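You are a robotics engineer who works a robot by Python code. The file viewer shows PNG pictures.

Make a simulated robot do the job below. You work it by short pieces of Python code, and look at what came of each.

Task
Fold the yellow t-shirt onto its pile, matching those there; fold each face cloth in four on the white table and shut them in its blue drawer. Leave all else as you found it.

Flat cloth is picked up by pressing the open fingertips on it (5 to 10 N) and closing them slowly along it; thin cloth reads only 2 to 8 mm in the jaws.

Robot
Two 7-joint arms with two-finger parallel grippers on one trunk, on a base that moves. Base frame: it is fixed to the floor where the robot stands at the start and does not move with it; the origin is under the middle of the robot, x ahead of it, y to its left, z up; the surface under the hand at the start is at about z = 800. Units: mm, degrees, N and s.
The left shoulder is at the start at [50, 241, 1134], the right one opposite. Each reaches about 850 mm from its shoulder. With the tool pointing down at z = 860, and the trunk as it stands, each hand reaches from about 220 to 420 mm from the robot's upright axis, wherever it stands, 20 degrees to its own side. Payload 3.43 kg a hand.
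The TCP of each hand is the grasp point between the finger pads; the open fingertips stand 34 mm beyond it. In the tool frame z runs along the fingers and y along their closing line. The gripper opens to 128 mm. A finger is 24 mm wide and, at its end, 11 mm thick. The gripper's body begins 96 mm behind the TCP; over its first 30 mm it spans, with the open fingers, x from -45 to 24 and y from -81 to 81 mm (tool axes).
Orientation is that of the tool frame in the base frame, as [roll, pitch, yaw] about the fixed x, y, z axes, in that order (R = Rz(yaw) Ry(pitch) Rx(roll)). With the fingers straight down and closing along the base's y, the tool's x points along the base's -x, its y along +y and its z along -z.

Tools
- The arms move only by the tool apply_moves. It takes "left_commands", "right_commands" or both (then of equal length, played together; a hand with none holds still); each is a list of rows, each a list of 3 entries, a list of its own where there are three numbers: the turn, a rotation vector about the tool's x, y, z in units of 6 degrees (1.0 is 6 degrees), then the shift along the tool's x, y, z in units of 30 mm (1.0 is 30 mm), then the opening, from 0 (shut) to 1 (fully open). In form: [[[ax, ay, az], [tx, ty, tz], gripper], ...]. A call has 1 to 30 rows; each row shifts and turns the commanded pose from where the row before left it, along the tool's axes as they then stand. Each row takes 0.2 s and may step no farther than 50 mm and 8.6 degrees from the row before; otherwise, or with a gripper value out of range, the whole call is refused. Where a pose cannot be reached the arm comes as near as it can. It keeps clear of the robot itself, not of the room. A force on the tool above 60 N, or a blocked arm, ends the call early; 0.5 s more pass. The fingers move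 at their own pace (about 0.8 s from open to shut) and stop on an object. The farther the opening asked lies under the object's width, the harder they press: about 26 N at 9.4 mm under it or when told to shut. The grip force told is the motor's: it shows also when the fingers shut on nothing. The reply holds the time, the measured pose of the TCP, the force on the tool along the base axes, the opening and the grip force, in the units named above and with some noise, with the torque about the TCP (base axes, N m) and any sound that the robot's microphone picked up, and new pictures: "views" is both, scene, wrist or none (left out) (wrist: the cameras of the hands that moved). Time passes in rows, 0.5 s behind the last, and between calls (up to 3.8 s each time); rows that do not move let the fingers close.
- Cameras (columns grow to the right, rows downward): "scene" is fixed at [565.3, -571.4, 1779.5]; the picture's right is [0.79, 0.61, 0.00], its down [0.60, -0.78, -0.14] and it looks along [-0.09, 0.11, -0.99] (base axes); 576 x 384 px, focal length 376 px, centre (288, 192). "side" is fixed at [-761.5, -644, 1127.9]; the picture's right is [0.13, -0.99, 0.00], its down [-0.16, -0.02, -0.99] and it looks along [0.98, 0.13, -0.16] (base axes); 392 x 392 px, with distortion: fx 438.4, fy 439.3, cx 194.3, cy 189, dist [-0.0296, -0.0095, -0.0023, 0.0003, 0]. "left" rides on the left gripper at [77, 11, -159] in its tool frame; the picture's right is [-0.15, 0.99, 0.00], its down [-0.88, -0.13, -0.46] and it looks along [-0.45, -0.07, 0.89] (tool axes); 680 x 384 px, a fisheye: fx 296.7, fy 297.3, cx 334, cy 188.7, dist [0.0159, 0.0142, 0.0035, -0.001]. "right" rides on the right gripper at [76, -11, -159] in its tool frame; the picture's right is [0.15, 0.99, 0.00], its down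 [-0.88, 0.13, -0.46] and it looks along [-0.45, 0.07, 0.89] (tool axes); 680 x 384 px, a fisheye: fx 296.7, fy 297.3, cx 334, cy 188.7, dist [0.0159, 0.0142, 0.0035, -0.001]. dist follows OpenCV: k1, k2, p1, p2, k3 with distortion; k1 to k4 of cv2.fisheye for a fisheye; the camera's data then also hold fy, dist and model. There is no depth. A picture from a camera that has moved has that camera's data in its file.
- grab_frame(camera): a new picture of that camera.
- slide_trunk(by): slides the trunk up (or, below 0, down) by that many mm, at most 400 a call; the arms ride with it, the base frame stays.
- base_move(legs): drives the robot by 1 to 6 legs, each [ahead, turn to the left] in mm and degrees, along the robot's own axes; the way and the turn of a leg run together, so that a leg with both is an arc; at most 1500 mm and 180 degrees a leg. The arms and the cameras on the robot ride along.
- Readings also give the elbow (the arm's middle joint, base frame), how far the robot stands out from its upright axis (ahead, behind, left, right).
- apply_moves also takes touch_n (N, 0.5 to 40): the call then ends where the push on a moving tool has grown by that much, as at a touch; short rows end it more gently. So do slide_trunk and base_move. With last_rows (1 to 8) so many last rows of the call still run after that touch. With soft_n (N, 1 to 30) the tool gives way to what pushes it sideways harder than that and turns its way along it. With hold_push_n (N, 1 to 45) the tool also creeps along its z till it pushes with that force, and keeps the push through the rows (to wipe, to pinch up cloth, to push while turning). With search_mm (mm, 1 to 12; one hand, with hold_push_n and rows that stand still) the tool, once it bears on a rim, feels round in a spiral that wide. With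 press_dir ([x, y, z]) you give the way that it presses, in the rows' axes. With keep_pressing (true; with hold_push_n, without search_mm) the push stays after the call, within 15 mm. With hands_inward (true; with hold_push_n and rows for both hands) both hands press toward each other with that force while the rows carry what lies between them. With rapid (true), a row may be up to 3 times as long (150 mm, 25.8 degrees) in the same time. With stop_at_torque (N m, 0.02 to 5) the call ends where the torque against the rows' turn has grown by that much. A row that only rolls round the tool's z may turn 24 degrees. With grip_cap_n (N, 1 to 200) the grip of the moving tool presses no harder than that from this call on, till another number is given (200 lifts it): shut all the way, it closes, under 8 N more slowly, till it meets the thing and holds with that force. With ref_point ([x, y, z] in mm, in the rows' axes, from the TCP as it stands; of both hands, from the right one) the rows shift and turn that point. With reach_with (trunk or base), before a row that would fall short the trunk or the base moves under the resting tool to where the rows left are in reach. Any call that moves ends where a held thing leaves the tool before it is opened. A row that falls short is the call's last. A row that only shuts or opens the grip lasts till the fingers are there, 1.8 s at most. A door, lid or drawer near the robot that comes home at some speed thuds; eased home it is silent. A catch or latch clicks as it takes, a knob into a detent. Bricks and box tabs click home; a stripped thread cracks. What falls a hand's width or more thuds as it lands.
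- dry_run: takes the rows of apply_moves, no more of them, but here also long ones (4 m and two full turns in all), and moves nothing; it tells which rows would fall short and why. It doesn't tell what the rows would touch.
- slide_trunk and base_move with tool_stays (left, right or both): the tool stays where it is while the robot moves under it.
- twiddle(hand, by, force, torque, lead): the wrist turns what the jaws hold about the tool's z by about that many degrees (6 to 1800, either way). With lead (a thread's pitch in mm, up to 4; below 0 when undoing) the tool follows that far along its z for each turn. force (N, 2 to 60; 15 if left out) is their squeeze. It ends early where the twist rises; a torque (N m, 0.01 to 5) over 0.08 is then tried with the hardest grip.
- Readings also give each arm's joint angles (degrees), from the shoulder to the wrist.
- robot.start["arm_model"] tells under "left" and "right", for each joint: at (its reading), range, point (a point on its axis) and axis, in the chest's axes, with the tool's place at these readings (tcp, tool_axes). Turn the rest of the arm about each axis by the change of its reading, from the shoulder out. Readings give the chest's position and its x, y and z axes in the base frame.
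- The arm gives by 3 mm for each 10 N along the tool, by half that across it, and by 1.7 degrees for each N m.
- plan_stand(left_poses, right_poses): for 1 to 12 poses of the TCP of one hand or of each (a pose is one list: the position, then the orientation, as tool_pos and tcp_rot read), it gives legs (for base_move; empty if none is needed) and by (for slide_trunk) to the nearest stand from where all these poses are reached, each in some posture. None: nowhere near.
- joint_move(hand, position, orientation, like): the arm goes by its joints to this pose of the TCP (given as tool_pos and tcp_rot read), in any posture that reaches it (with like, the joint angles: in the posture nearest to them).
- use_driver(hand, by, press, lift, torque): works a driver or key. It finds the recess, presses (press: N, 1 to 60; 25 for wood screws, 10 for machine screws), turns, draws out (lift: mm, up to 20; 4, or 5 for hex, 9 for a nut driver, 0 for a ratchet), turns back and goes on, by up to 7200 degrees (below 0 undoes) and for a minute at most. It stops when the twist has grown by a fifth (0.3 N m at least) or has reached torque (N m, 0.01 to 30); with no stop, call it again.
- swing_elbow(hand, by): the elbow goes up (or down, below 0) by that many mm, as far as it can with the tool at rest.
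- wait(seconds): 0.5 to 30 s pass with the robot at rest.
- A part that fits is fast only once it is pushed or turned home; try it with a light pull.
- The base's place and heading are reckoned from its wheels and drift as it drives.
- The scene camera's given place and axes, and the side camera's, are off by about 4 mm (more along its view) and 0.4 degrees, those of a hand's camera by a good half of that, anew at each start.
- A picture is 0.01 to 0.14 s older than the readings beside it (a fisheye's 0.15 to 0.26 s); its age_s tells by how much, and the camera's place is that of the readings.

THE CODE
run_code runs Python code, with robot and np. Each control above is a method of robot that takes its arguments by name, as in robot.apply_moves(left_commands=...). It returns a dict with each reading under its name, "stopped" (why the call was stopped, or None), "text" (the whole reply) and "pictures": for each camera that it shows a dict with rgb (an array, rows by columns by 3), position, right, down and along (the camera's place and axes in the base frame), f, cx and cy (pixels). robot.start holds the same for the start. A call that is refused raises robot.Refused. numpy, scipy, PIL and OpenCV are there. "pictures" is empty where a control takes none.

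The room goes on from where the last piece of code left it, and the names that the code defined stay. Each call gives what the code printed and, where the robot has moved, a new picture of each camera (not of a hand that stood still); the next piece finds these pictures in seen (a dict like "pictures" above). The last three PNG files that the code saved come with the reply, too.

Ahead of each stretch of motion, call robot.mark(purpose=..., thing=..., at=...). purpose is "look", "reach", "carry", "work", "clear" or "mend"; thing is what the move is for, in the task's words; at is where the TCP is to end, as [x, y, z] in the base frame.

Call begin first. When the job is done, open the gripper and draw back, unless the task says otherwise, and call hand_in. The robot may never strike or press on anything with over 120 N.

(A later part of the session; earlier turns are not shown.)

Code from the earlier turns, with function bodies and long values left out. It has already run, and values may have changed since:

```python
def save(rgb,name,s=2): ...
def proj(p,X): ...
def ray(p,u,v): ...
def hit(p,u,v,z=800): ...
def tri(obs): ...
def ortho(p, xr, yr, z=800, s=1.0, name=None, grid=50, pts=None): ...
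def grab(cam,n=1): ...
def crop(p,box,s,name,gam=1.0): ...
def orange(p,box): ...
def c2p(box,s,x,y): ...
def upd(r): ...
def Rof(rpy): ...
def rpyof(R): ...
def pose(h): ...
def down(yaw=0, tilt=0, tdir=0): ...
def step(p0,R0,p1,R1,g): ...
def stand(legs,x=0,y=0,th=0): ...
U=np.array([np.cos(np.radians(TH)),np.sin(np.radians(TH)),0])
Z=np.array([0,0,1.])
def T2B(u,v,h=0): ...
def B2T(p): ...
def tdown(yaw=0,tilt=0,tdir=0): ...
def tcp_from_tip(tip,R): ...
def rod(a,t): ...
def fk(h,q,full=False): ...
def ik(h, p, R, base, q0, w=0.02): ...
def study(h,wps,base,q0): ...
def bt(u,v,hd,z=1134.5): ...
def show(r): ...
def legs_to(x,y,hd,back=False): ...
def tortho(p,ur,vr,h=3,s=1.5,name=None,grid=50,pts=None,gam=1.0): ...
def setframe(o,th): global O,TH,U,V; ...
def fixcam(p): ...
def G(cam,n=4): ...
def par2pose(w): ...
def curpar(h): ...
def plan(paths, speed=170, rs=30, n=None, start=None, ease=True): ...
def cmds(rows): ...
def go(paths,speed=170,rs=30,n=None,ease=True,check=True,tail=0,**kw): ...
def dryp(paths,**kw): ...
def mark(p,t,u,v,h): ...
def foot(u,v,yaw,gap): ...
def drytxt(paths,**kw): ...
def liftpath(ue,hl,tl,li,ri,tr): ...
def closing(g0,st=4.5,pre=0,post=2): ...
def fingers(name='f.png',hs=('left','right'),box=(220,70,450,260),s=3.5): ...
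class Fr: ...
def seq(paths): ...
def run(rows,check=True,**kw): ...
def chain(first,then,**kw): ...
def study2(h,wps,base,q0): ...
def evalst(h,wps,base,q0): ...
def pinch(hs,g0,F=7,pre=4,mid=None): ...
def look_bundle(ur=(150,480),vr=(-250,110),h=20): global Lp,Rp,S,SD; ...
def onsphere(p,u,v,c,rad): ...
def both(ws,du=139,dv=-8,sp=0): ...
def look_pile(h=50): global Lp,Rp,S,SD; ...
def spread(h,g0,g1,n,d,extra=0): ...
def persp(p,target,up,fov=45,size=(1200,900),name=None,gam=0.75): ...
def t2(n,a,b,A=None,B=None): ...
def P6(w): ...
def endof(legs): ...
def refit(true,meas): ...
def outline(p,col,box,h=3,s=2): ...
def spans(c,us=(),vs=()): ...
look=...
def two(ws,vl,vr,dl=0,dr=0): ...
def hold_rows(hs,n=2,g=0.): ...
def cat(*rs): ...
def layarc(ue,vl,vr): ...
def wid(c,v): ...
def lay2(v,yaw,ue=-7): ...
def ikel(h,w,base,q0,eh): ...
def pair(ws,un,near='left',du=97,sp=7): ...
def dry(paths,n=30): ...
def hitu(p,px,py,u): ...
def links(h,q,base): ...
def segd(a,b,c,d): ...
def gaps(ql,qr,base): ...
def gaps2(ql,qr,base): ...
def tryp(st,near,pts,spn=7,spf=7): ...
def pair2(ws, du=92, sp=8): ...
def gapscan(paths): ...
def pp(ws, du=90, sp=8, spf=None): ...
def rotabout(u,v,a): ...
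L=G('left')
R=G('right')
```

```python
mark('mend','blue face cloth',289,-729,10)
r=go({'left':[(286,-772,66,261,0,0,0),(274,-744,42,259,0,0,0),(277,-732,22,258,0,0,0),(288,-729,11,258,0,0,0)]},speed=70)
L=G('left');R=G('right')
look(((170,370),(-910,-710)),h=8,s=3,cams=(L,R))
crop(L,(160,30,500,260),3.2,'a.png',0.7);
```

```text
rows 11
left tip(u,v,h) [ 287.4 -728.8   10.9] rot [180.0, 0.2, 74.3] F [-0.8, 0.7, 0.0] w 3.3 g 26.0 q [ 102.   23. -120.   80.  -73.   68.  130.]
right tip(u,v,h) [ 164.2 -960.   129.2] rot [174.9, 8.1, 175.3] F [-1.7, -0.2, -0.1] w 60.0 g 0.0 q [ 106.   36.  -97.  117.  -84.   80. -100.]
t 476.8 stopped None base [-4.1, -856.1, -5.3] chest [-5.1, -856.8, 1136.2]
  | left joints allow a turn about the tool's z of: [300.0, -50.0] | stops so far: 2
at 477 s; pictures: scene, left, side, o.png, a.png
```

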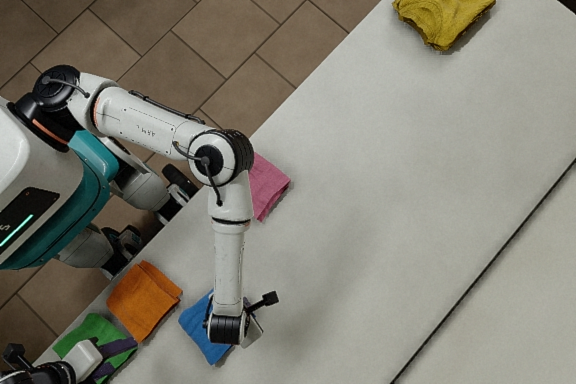

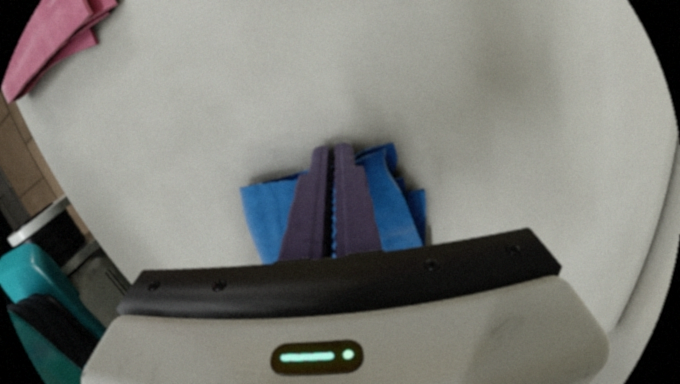

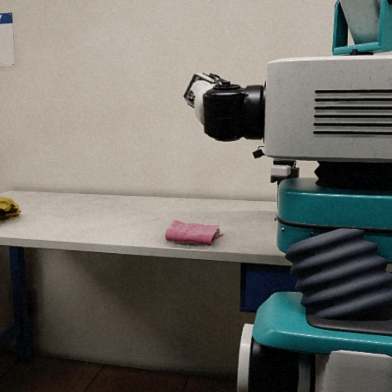

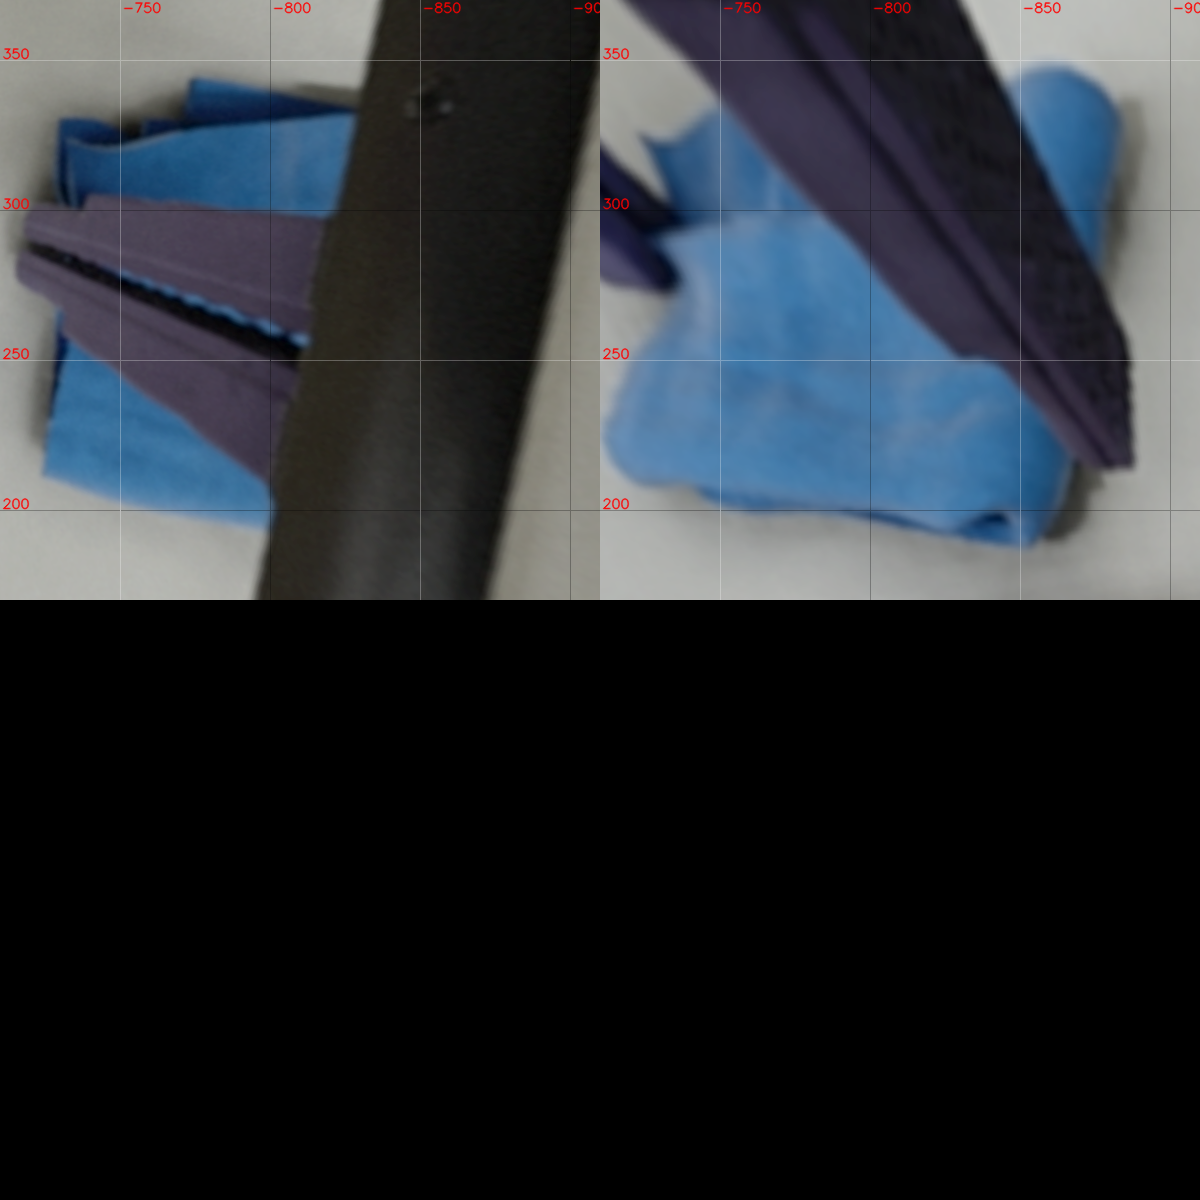

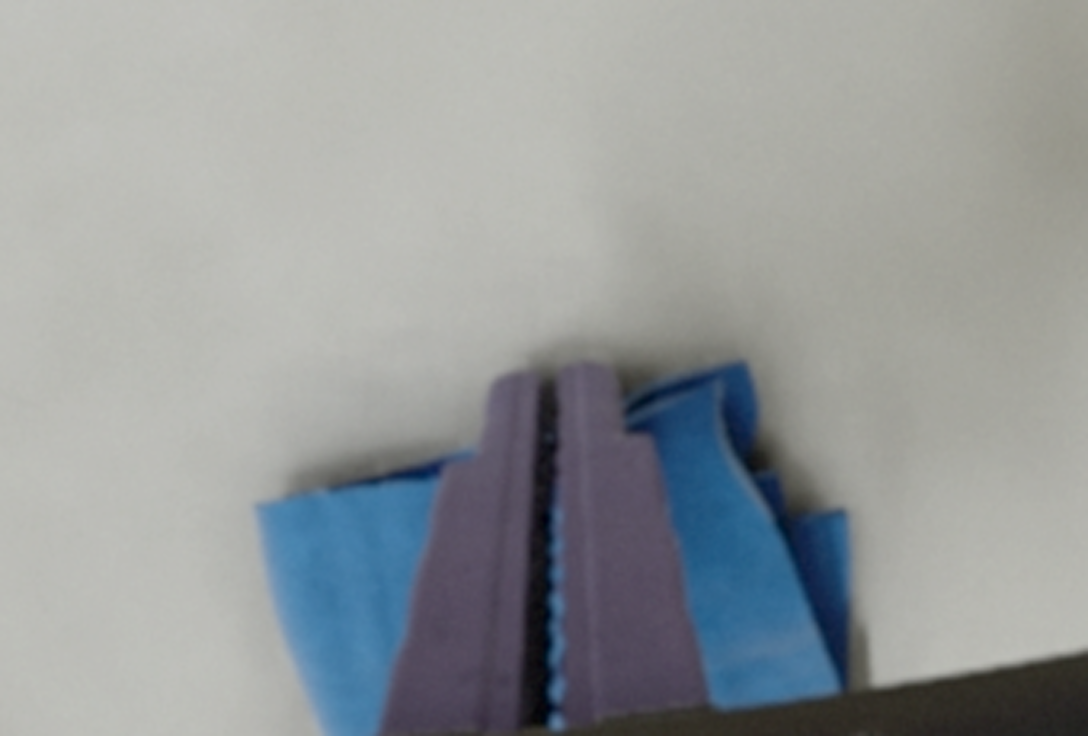

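```python
mark('mend','blue face cloth',278,-739,8)
r=run(seq({'left':[(288,-729,8,258,0,0,3),(288,-729,7,258,0,0,16),(288,-729,7,258,0,0,28),(287,-729,7,258,0,0,38),(287,-729,7,258,0,0,40),(287,-729,8,258,0,0,40),(287,-729,20,258,0,0,42),(285,-730,34,260,0,0,50),(281,-735,38,263,0,0,58),(279,-738,34,265,0,0,60)]}))
L=G('left');R=G('right')
look(((170,370),(-910,-710)),h=10,s=3,cams=(L,R))
crop(L,(160,30,500,260),3.2,'a.png',0.7);
```

```text
rows 10
left tip(u,v,h) [ 278.9 -738.2   33.7] rot [-179.9, 0.1, 81.0] F [-0.8, 0.4, -1.0] w 60.6 g 0.0 q [ 106.   23. -121.   83.  -71.   69.  139.]
right tip(u,v,h) [ 164.3 -960.   129.1] rot [174.9, 8.1, 175.3] F [-1.6, -0.2, -0.2] w 60.0 g 0.2 q [ 106.   36.  -97.  117.  -84.   80. -100.]
t 484.5 stopped None base [-4.1, -856.1, -5.3] chest [-4.9, -856.8, 1136.4]
  | left joints allow a turn about the tool's z of: [310.0, -40.0] | stops so far: 2
at 485 s; pictures: scene, left, side, o.png, a.png
```

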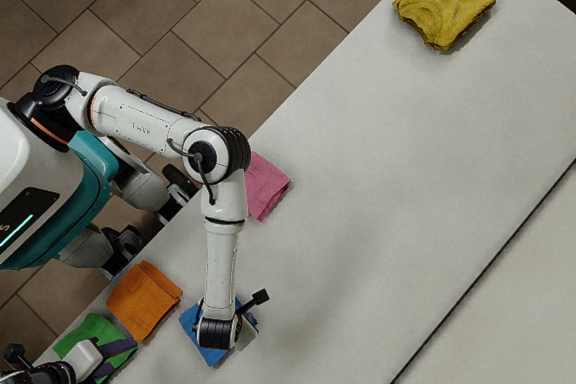

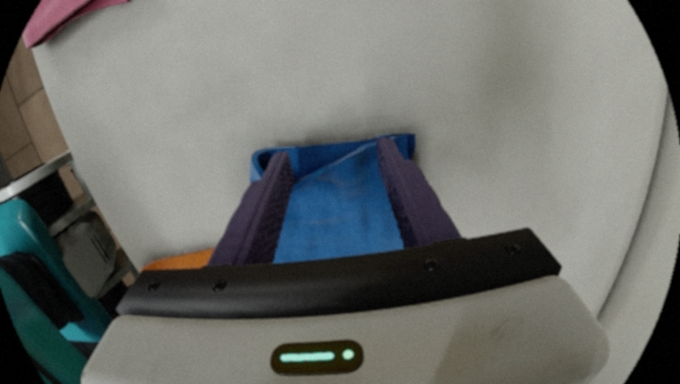

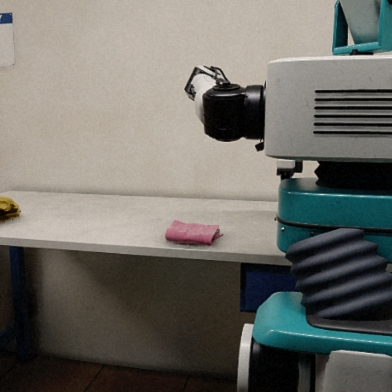

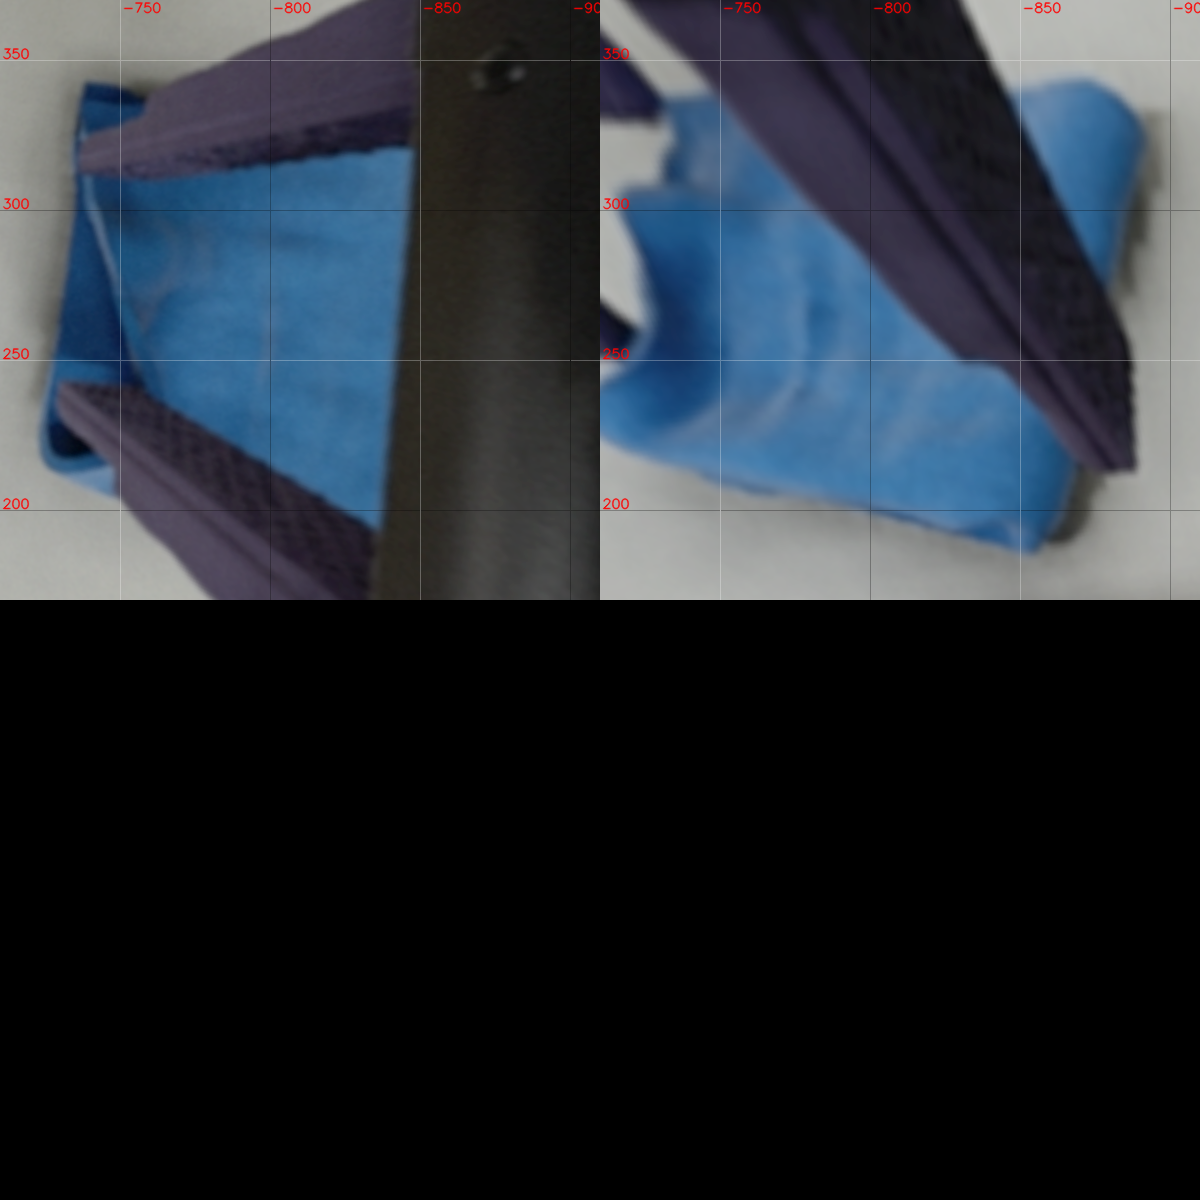

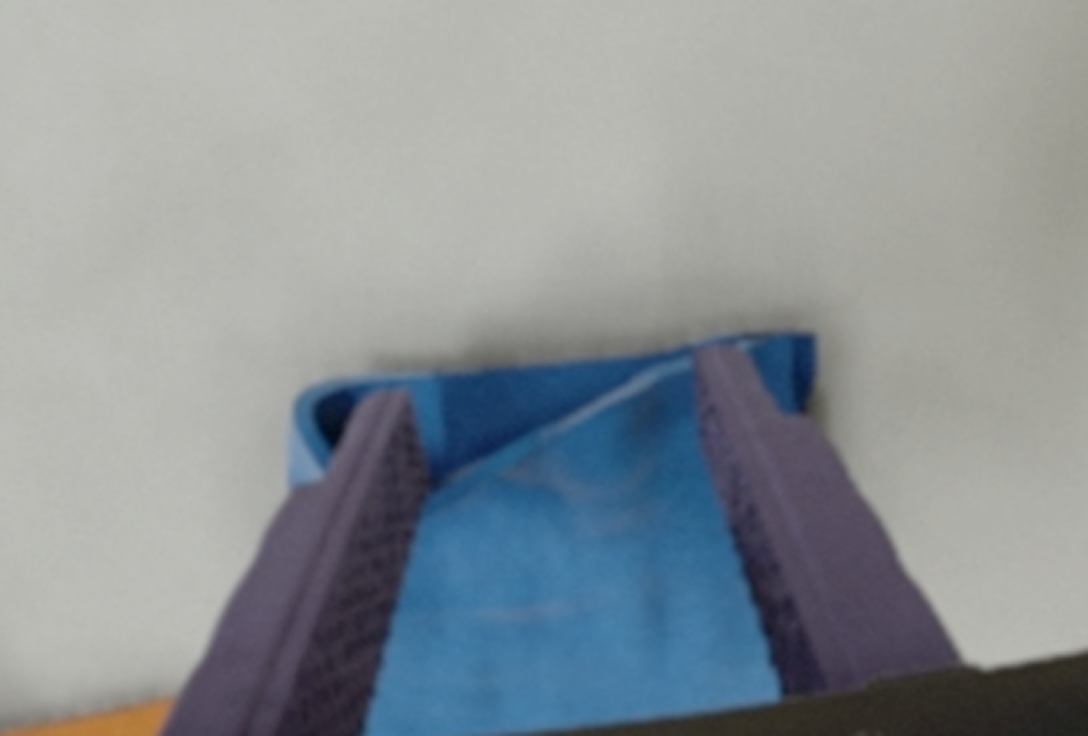

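```python
r=go({'left':[(281,-726,42,264,0,0,60),(284,-730,62,263,0,0,60),(286,-741,60,263,0,0,60)]},speed=80,ease=False)
L=G('left');R=G('right')
look(((170,370),(-910,-710)),h=10,s=3,cams=(L,R))
crop(L,(160,30,500,260),3.2,'a.png',0.7);
```

```text
rows 3
left tip(u,v,h) [ 285.6 -741.3   59.7] rot [-179.9, 0.1, 78.9] F [-0.6, 0.9, -0.3] w 60.6 g 0.1 q [ 108.   22. -119.   81.  -69.   72.  135.]
right tip(u,v,h) [ 164.3 -960.   129.3] rot [175.0, 8.1, 175.3] F [-1.8, 0.3, -0.1] w 60.0 g 0.1 q [ 106.   36.  -97.  117.  -84.   80. -100.]
t 485.6 stopped None base [-4.1, -856.1, -5.3] chest [-5.0, -856.7, 1136.4]
  | left joints allow a turn about the tool's z of: [310.0, -50.0] | stops so far: 2
at 486 s; pictures: scene, left, side, o.png, a.png
```

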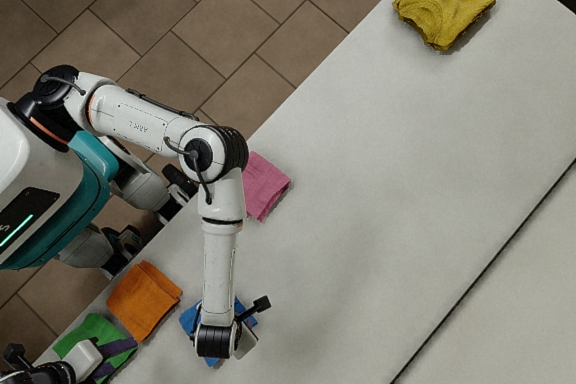

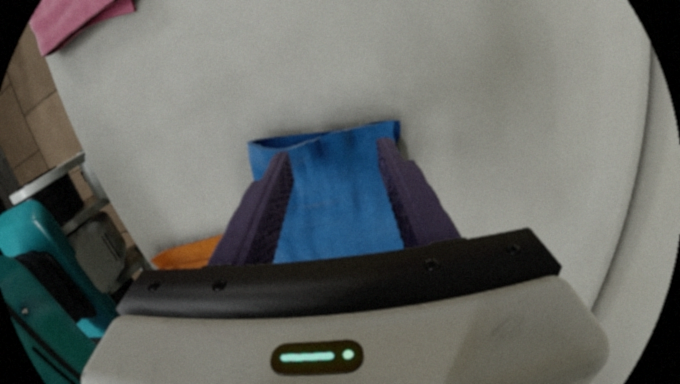

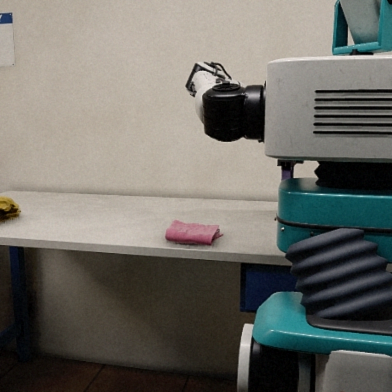

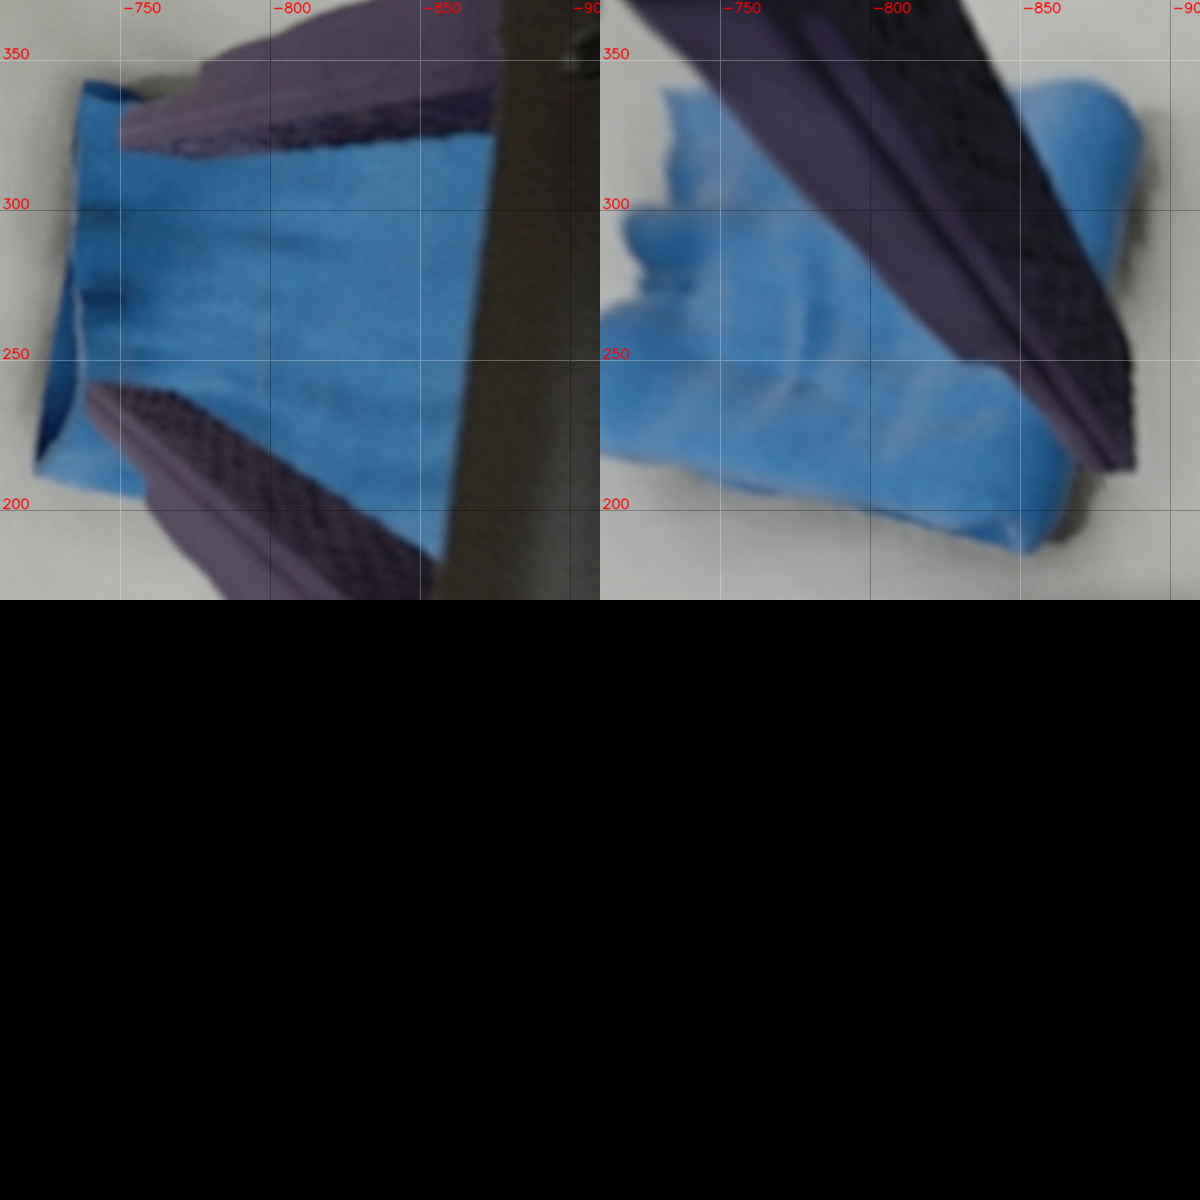

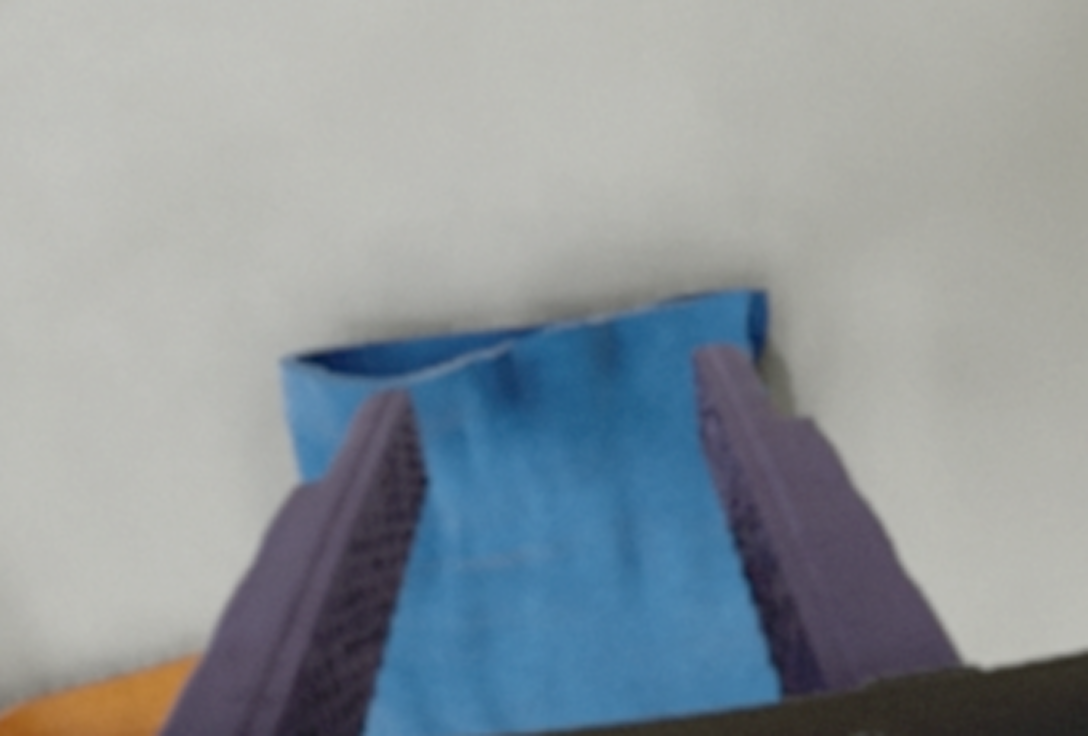

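```python
mark('reach','blue face cloth',264,-820,60)
r=go({'left':[(280,-770,80,225,0,0,75),(264,-820,62,170,0,0,86)]},speed=120,rs=38)
r=upd(robot.wait(seconds=2))
L=G('left',6);R=G('right',6)
look(((160,360),(-915,-715)),h=10,s=3,cams=(L,R))
persp(L,T2B(290,-815,10),U+0.3*Z,fov=52,size=(1200,900),name='a.png',gam=0.6);
```

```text
rows 15
left tip(u,v,h) [ 264.  -820.    61.7] rot [-179.8, -0.3, -14.3] F [-0.1, 0.5, 1.1] w 85.5 g 0.0 q [ 103.   14. -110.   80.  -75.   76.   53.]
right tip(u,v,h) [ 164.4 -960.   129.2] rot [174.9, 8.1, 175.3] F [-1.8, 0.3, 0.0] w 60.0 g 0.0 q [ 106.   36.  -97.  117.  -84.   80. -100.]
t 488.9 stopped None base [-4.1, -856.1, -5.3] chest [-4.9, -856.8, 1136.2]
  | left joints allow a turn about the tool's z of: [220.0, -130.0] | stops so far: 2
at 491 s; pictures: scene, left, side, o.png, a.png
```

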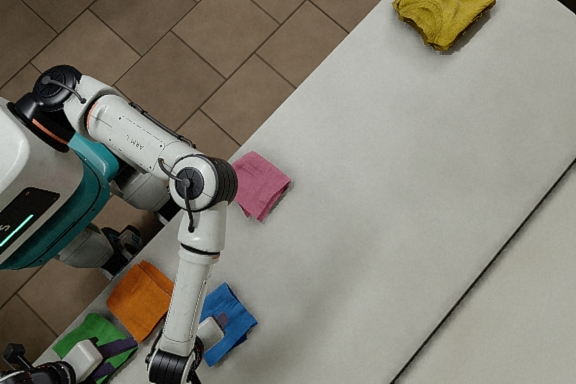

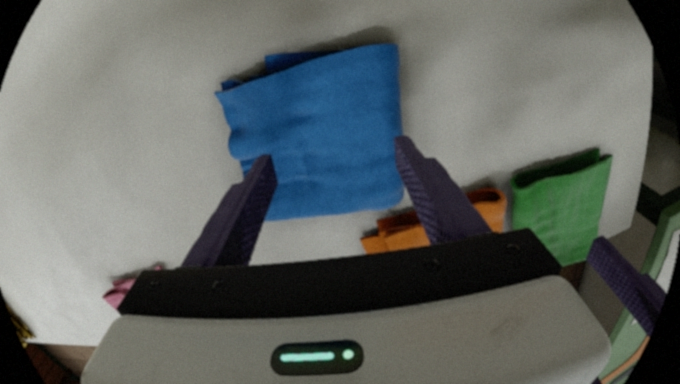

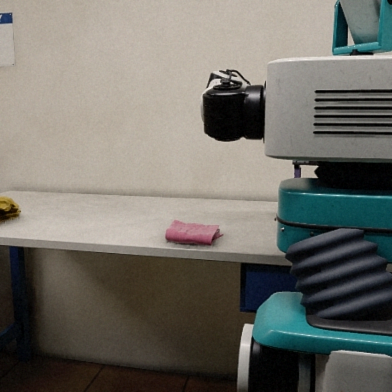

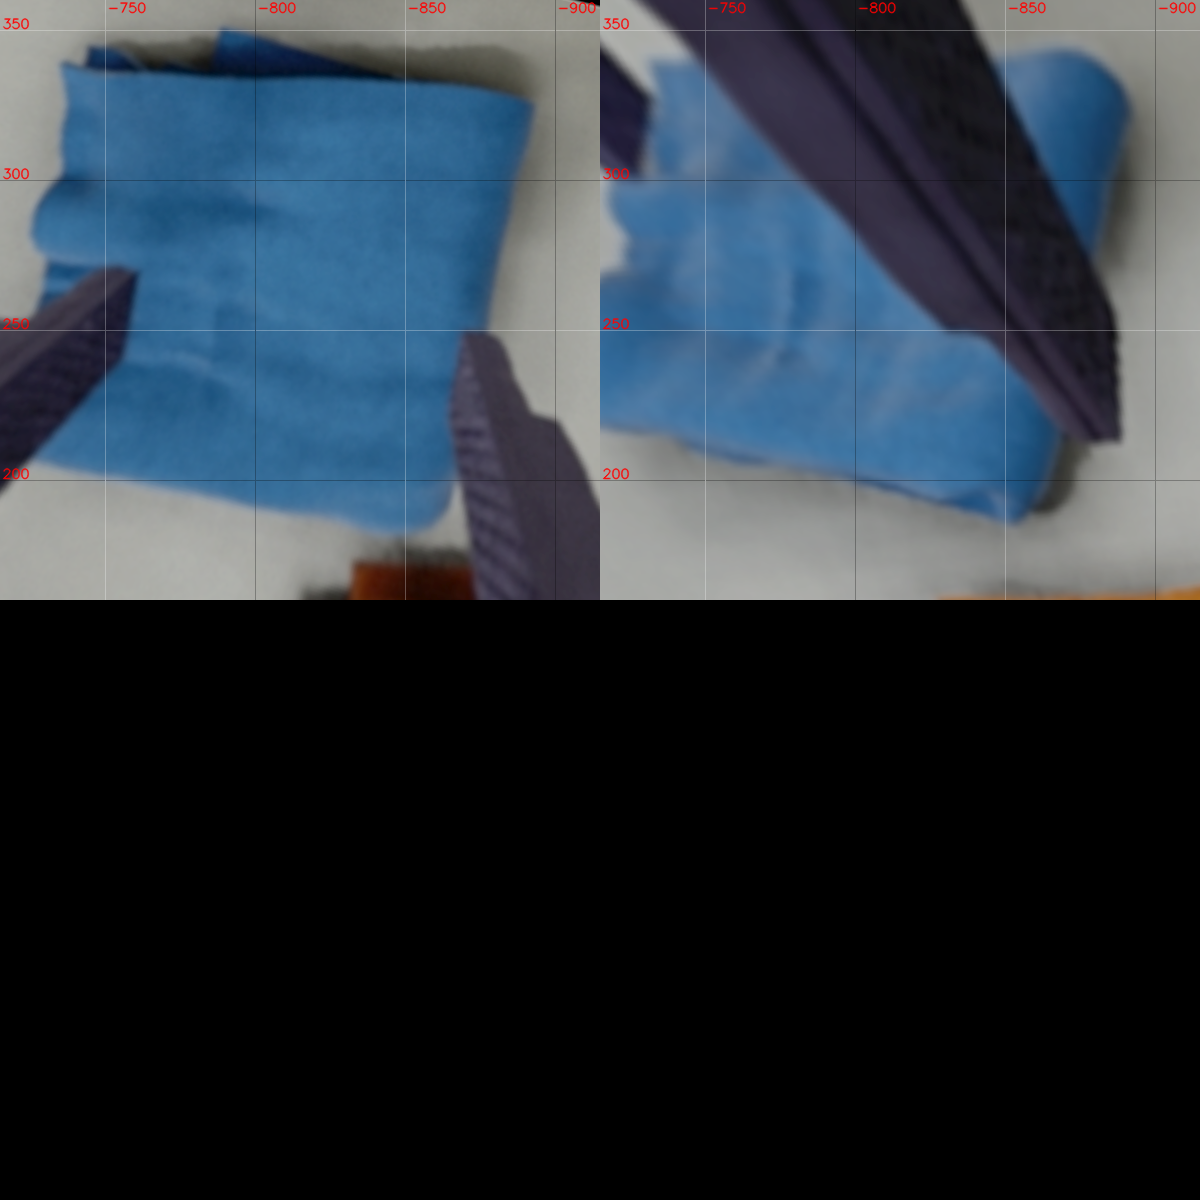

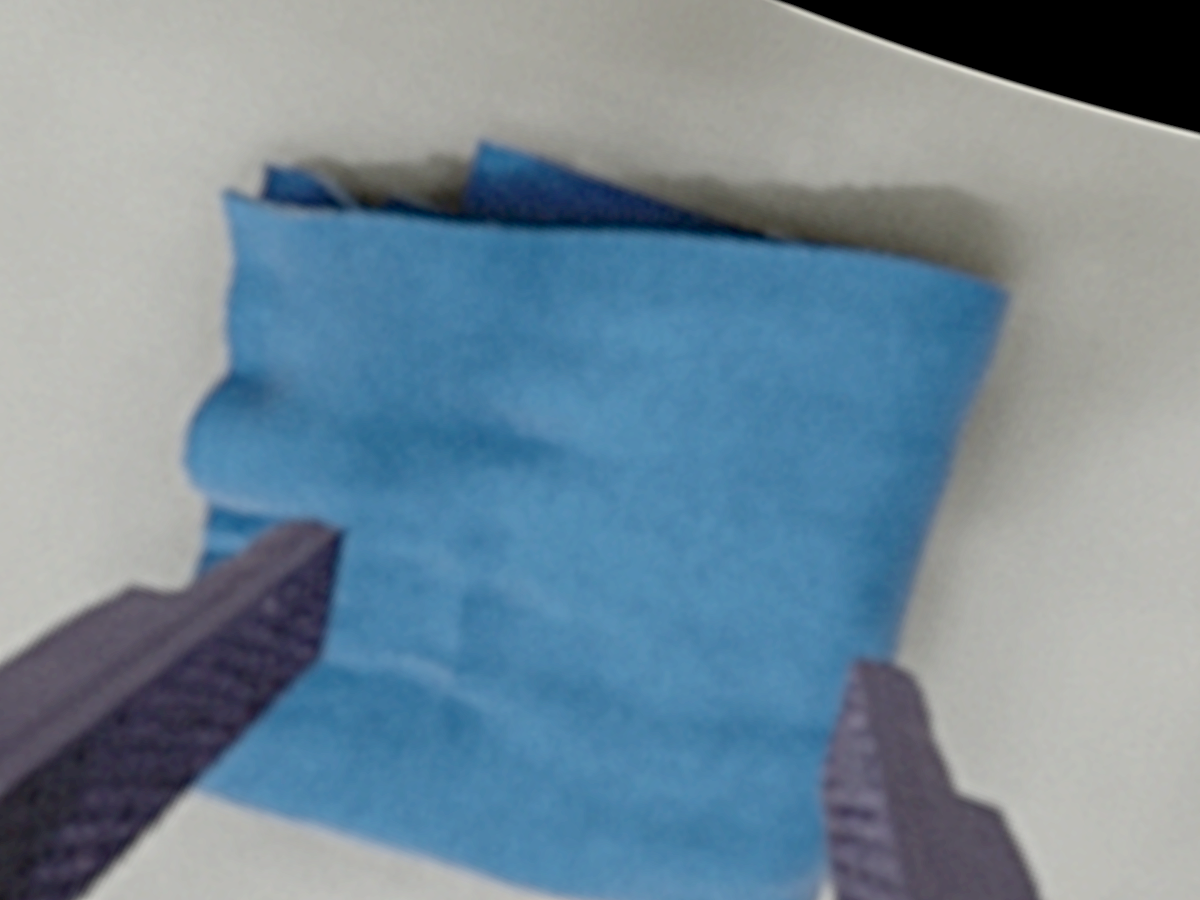

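```python
mark('mend','blue face cloth',283,-742,9)
r=go({'left':[(273,-775,72,215,0,0,72),(283,-744,55,256,0,0,62),(283,-743,30,260,0,0,62),(283,-743,9,260,0,0,62)],
      'right':[(140,-1005,135,0,8,3,60),(112,-1055,140,0,8,0,60),(108,-1062,140,0,8,0,60),(106,-1065,140,0,8,0,60)]},speed=120,rs=38)
L=G('left');R=G('right')
look(((170,370),(-910,-710)),h=8,s=3,cams=(L,R))
crop(L,(160,30,500,260),3.2,'a.png',0.7);
```

```text
rows 16
left tip(u,v,h) [ 283.2 -743.3   10.4] rot [-179.8, 0.0, 76.0] F [-0.8, -0.3, 4.0] w 61.5 g 0.0 q [ 102.   21. -120.   80.  -73.   67.  134.]
right tip(u,v,h) [  106.6 -1065.1   140.4] rot [-180.0, 8.1, 176.2] F [-0.9, 0.7, 1.0] w 60.0 g 0.1 q [ 110.   56.  -96.  133.  -82.   88. -105.]
t 494.9 stopped None base [-4.1, -856.1, -5.3] chest [-5.2, -856.9, 1136.9]
  | left joints allow a turn about the tool's z of: [300.0, -40.0] | right joints allow a turn about the tool's z of: [280.0, -60.0] | stops so far: 2
at 495 s; pictures: scene, right, left, side, o.png, a.png
```

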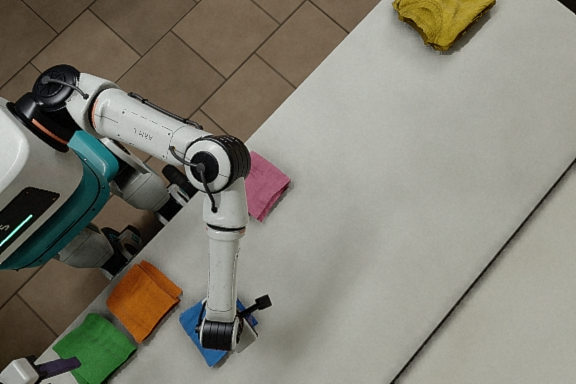

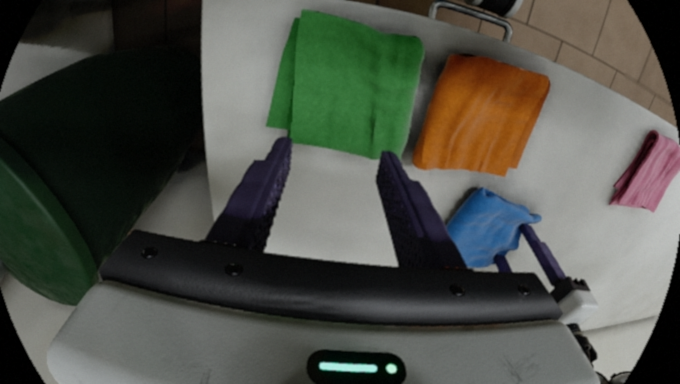

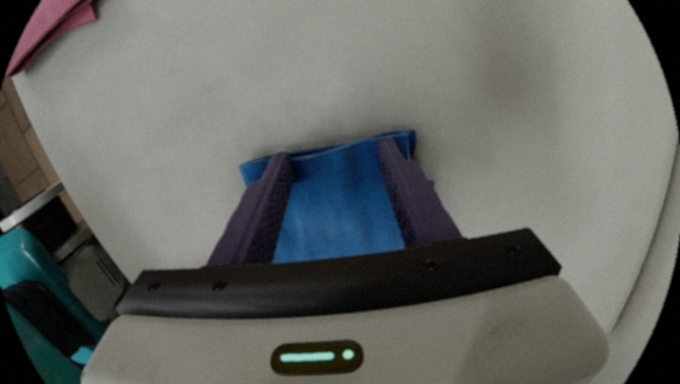

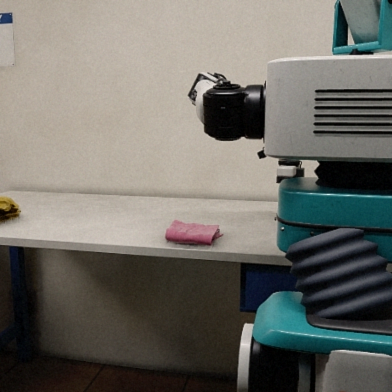

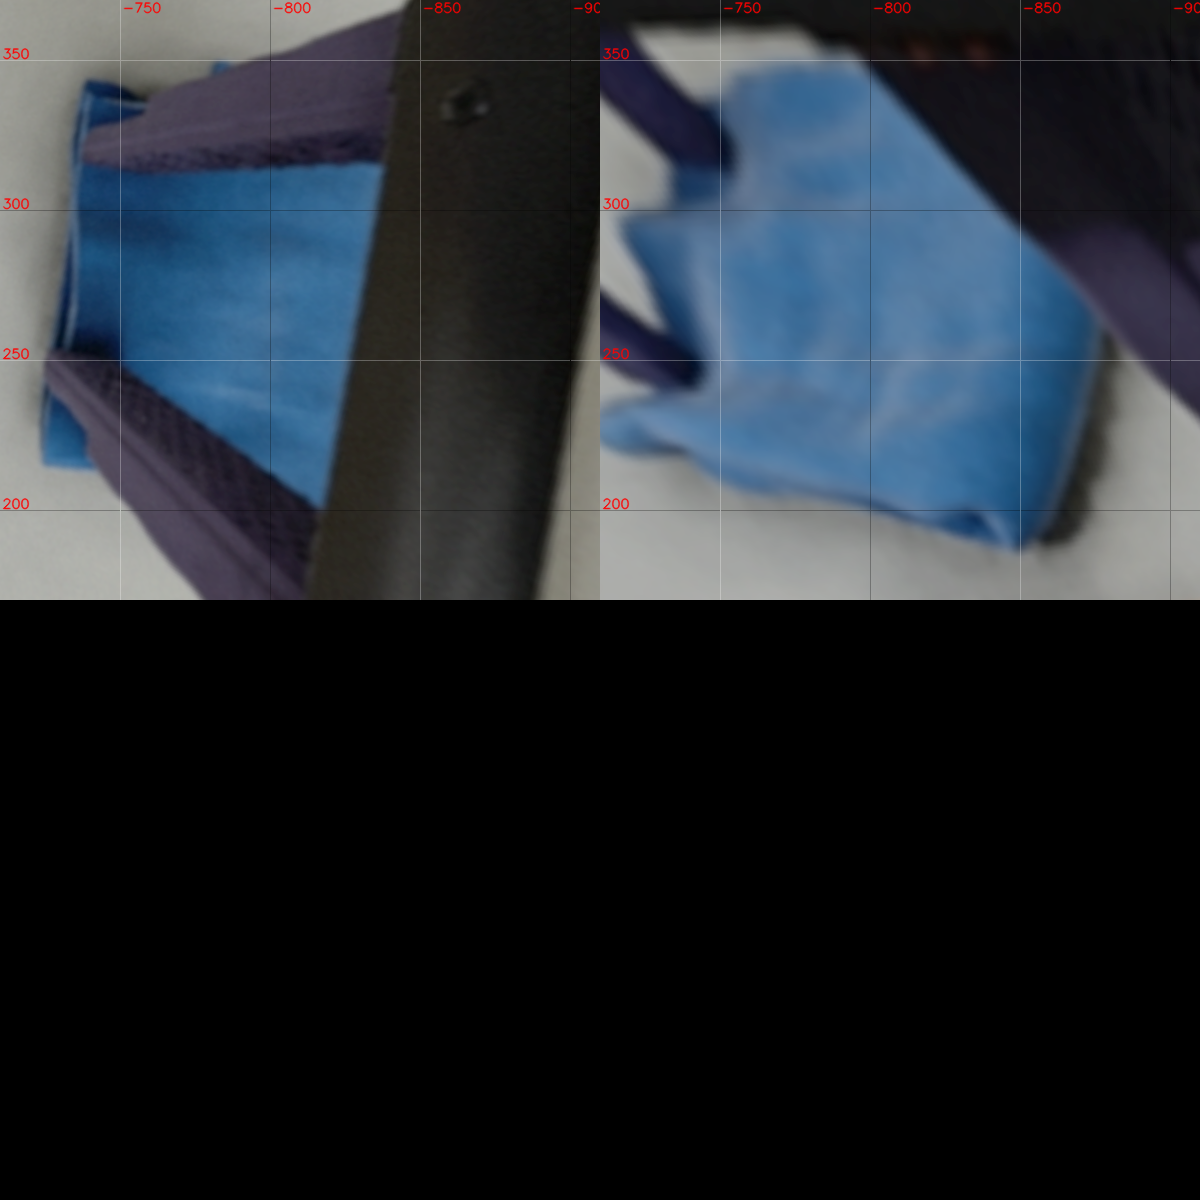

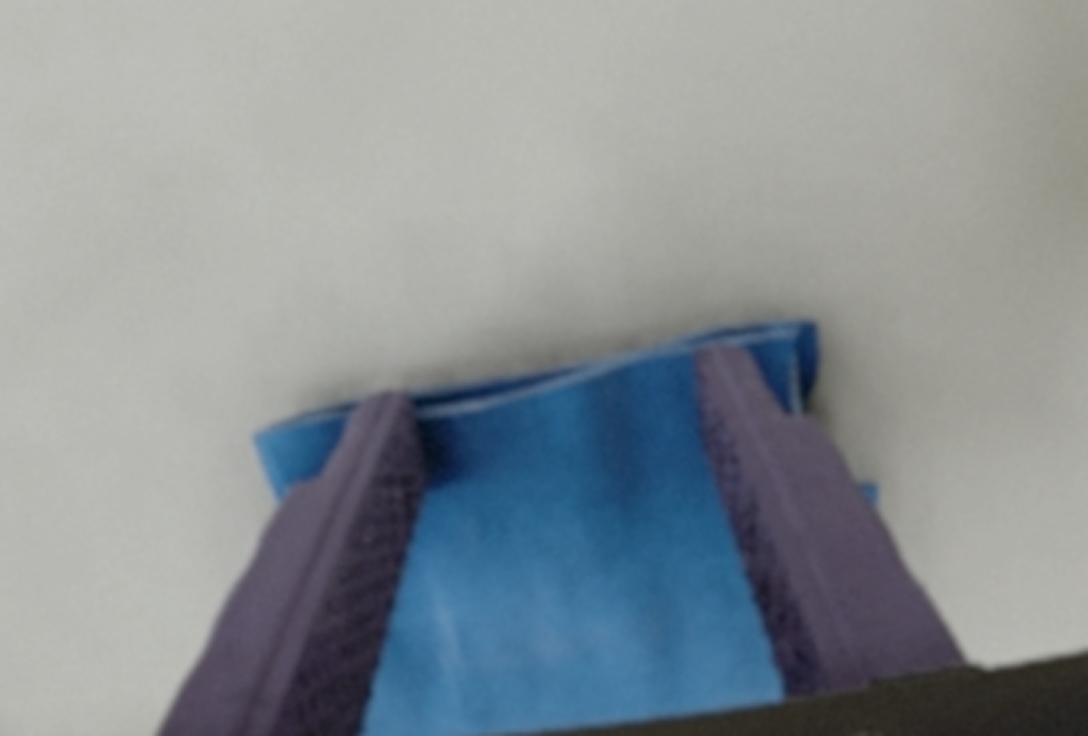

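```python
mark('mend','blue face cloth',281,-762,62)
r=pinch(['left'],62,F=8,pre=2,mid=[46,30,17])
r=run(hold_rows(['left'],2,0))
r=go({'left':[(283,-746,32,260,0,0,0),(281,-762,62,260,0,0,0)]},speed=70)
L=G('left');R=G('right')
look(((170,370),(-920,-720)),h=3,s=3,cams=(L,R))
crop(L,(160,60,500,260),3.2,'a.png',0.7);
```

```text
pinch s 2.8000000000000114
left tip(u,v,h) [ 283.  -743.4    8.8] rot [179.9, 0.1, 75.9] F [-1.4, 0.7, 7.8] w 18.3 g 4.2 q [ 102.   22. -120.   80.  -73.   67.  134.]
right tip(u,v,h) [  106.3 -1065.1   140.7] rot [-180.0, 8.1, 176.2] F [-0.8, 0.6, 1.0] w 60.0 g 0.1 q [ 110.   56.  -96.  133.  -82.   88. -105.]
t 497.7 stopped None base [-4.1, -856.1, -5.3] chest [-5.6, -856.9, 1136.9]
  | left joints allow a turn about the tool's z of: [300.0, -40.0] | stops so far: 2
rows 2
left tip(u,v,h) [ 284.  -744.1    9.1] rot [-179.8, 0.1, 76.1] F [-1.7, 1.1, 9.1] w 10.5 g 24.5 q [ 102.   21. -120.   80.  -73.   67.  134.]
right tip(u,v,h) [  106.2 -1065.1   140.7] rot [-180.0, 8.1, 176.2] F [-0.8, 0.7, 1.0] w 60.0 g 0.0 q [ 110.   56.  -96.  133.  -82.   88. -105.]
t 499.0 stopped None base [-4.1, -856.1, -5.3] chest [-5.6, -856.9, 1137.0]
  | left joints allow a turn about the tool's z of: [300.0, -40.0] | stops so far: 2
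rows 7
left tip(u,v,h) [ 279.7 -760.2   57.4] rot [180.0, -0.4, 75.7] F [0.1, 0.5, -0.4] w 10.2 g 23.6 q [ 107.   20. -118.   81.  -70.   72.  135.]
right tip(u,v,h) [  106.8 -1065.    140.6] rot [-180.0, 8.1, 176.2] F [-1.5, 0.7, 1.3] w 60.0 g 0.0 q [ 110.   56.  -96.  133.  -82.   88. -105.]
t 500.7 stopped None base [-4.1, -856.1, -5.3] chest [-4.9, -856.8, 1136.9]
  | left joints allow a turn about the tool's z of: [310.0, -40.0] | stops so far: 2
at 501 s; pictures: scene, left, side, o.png, a.png
```

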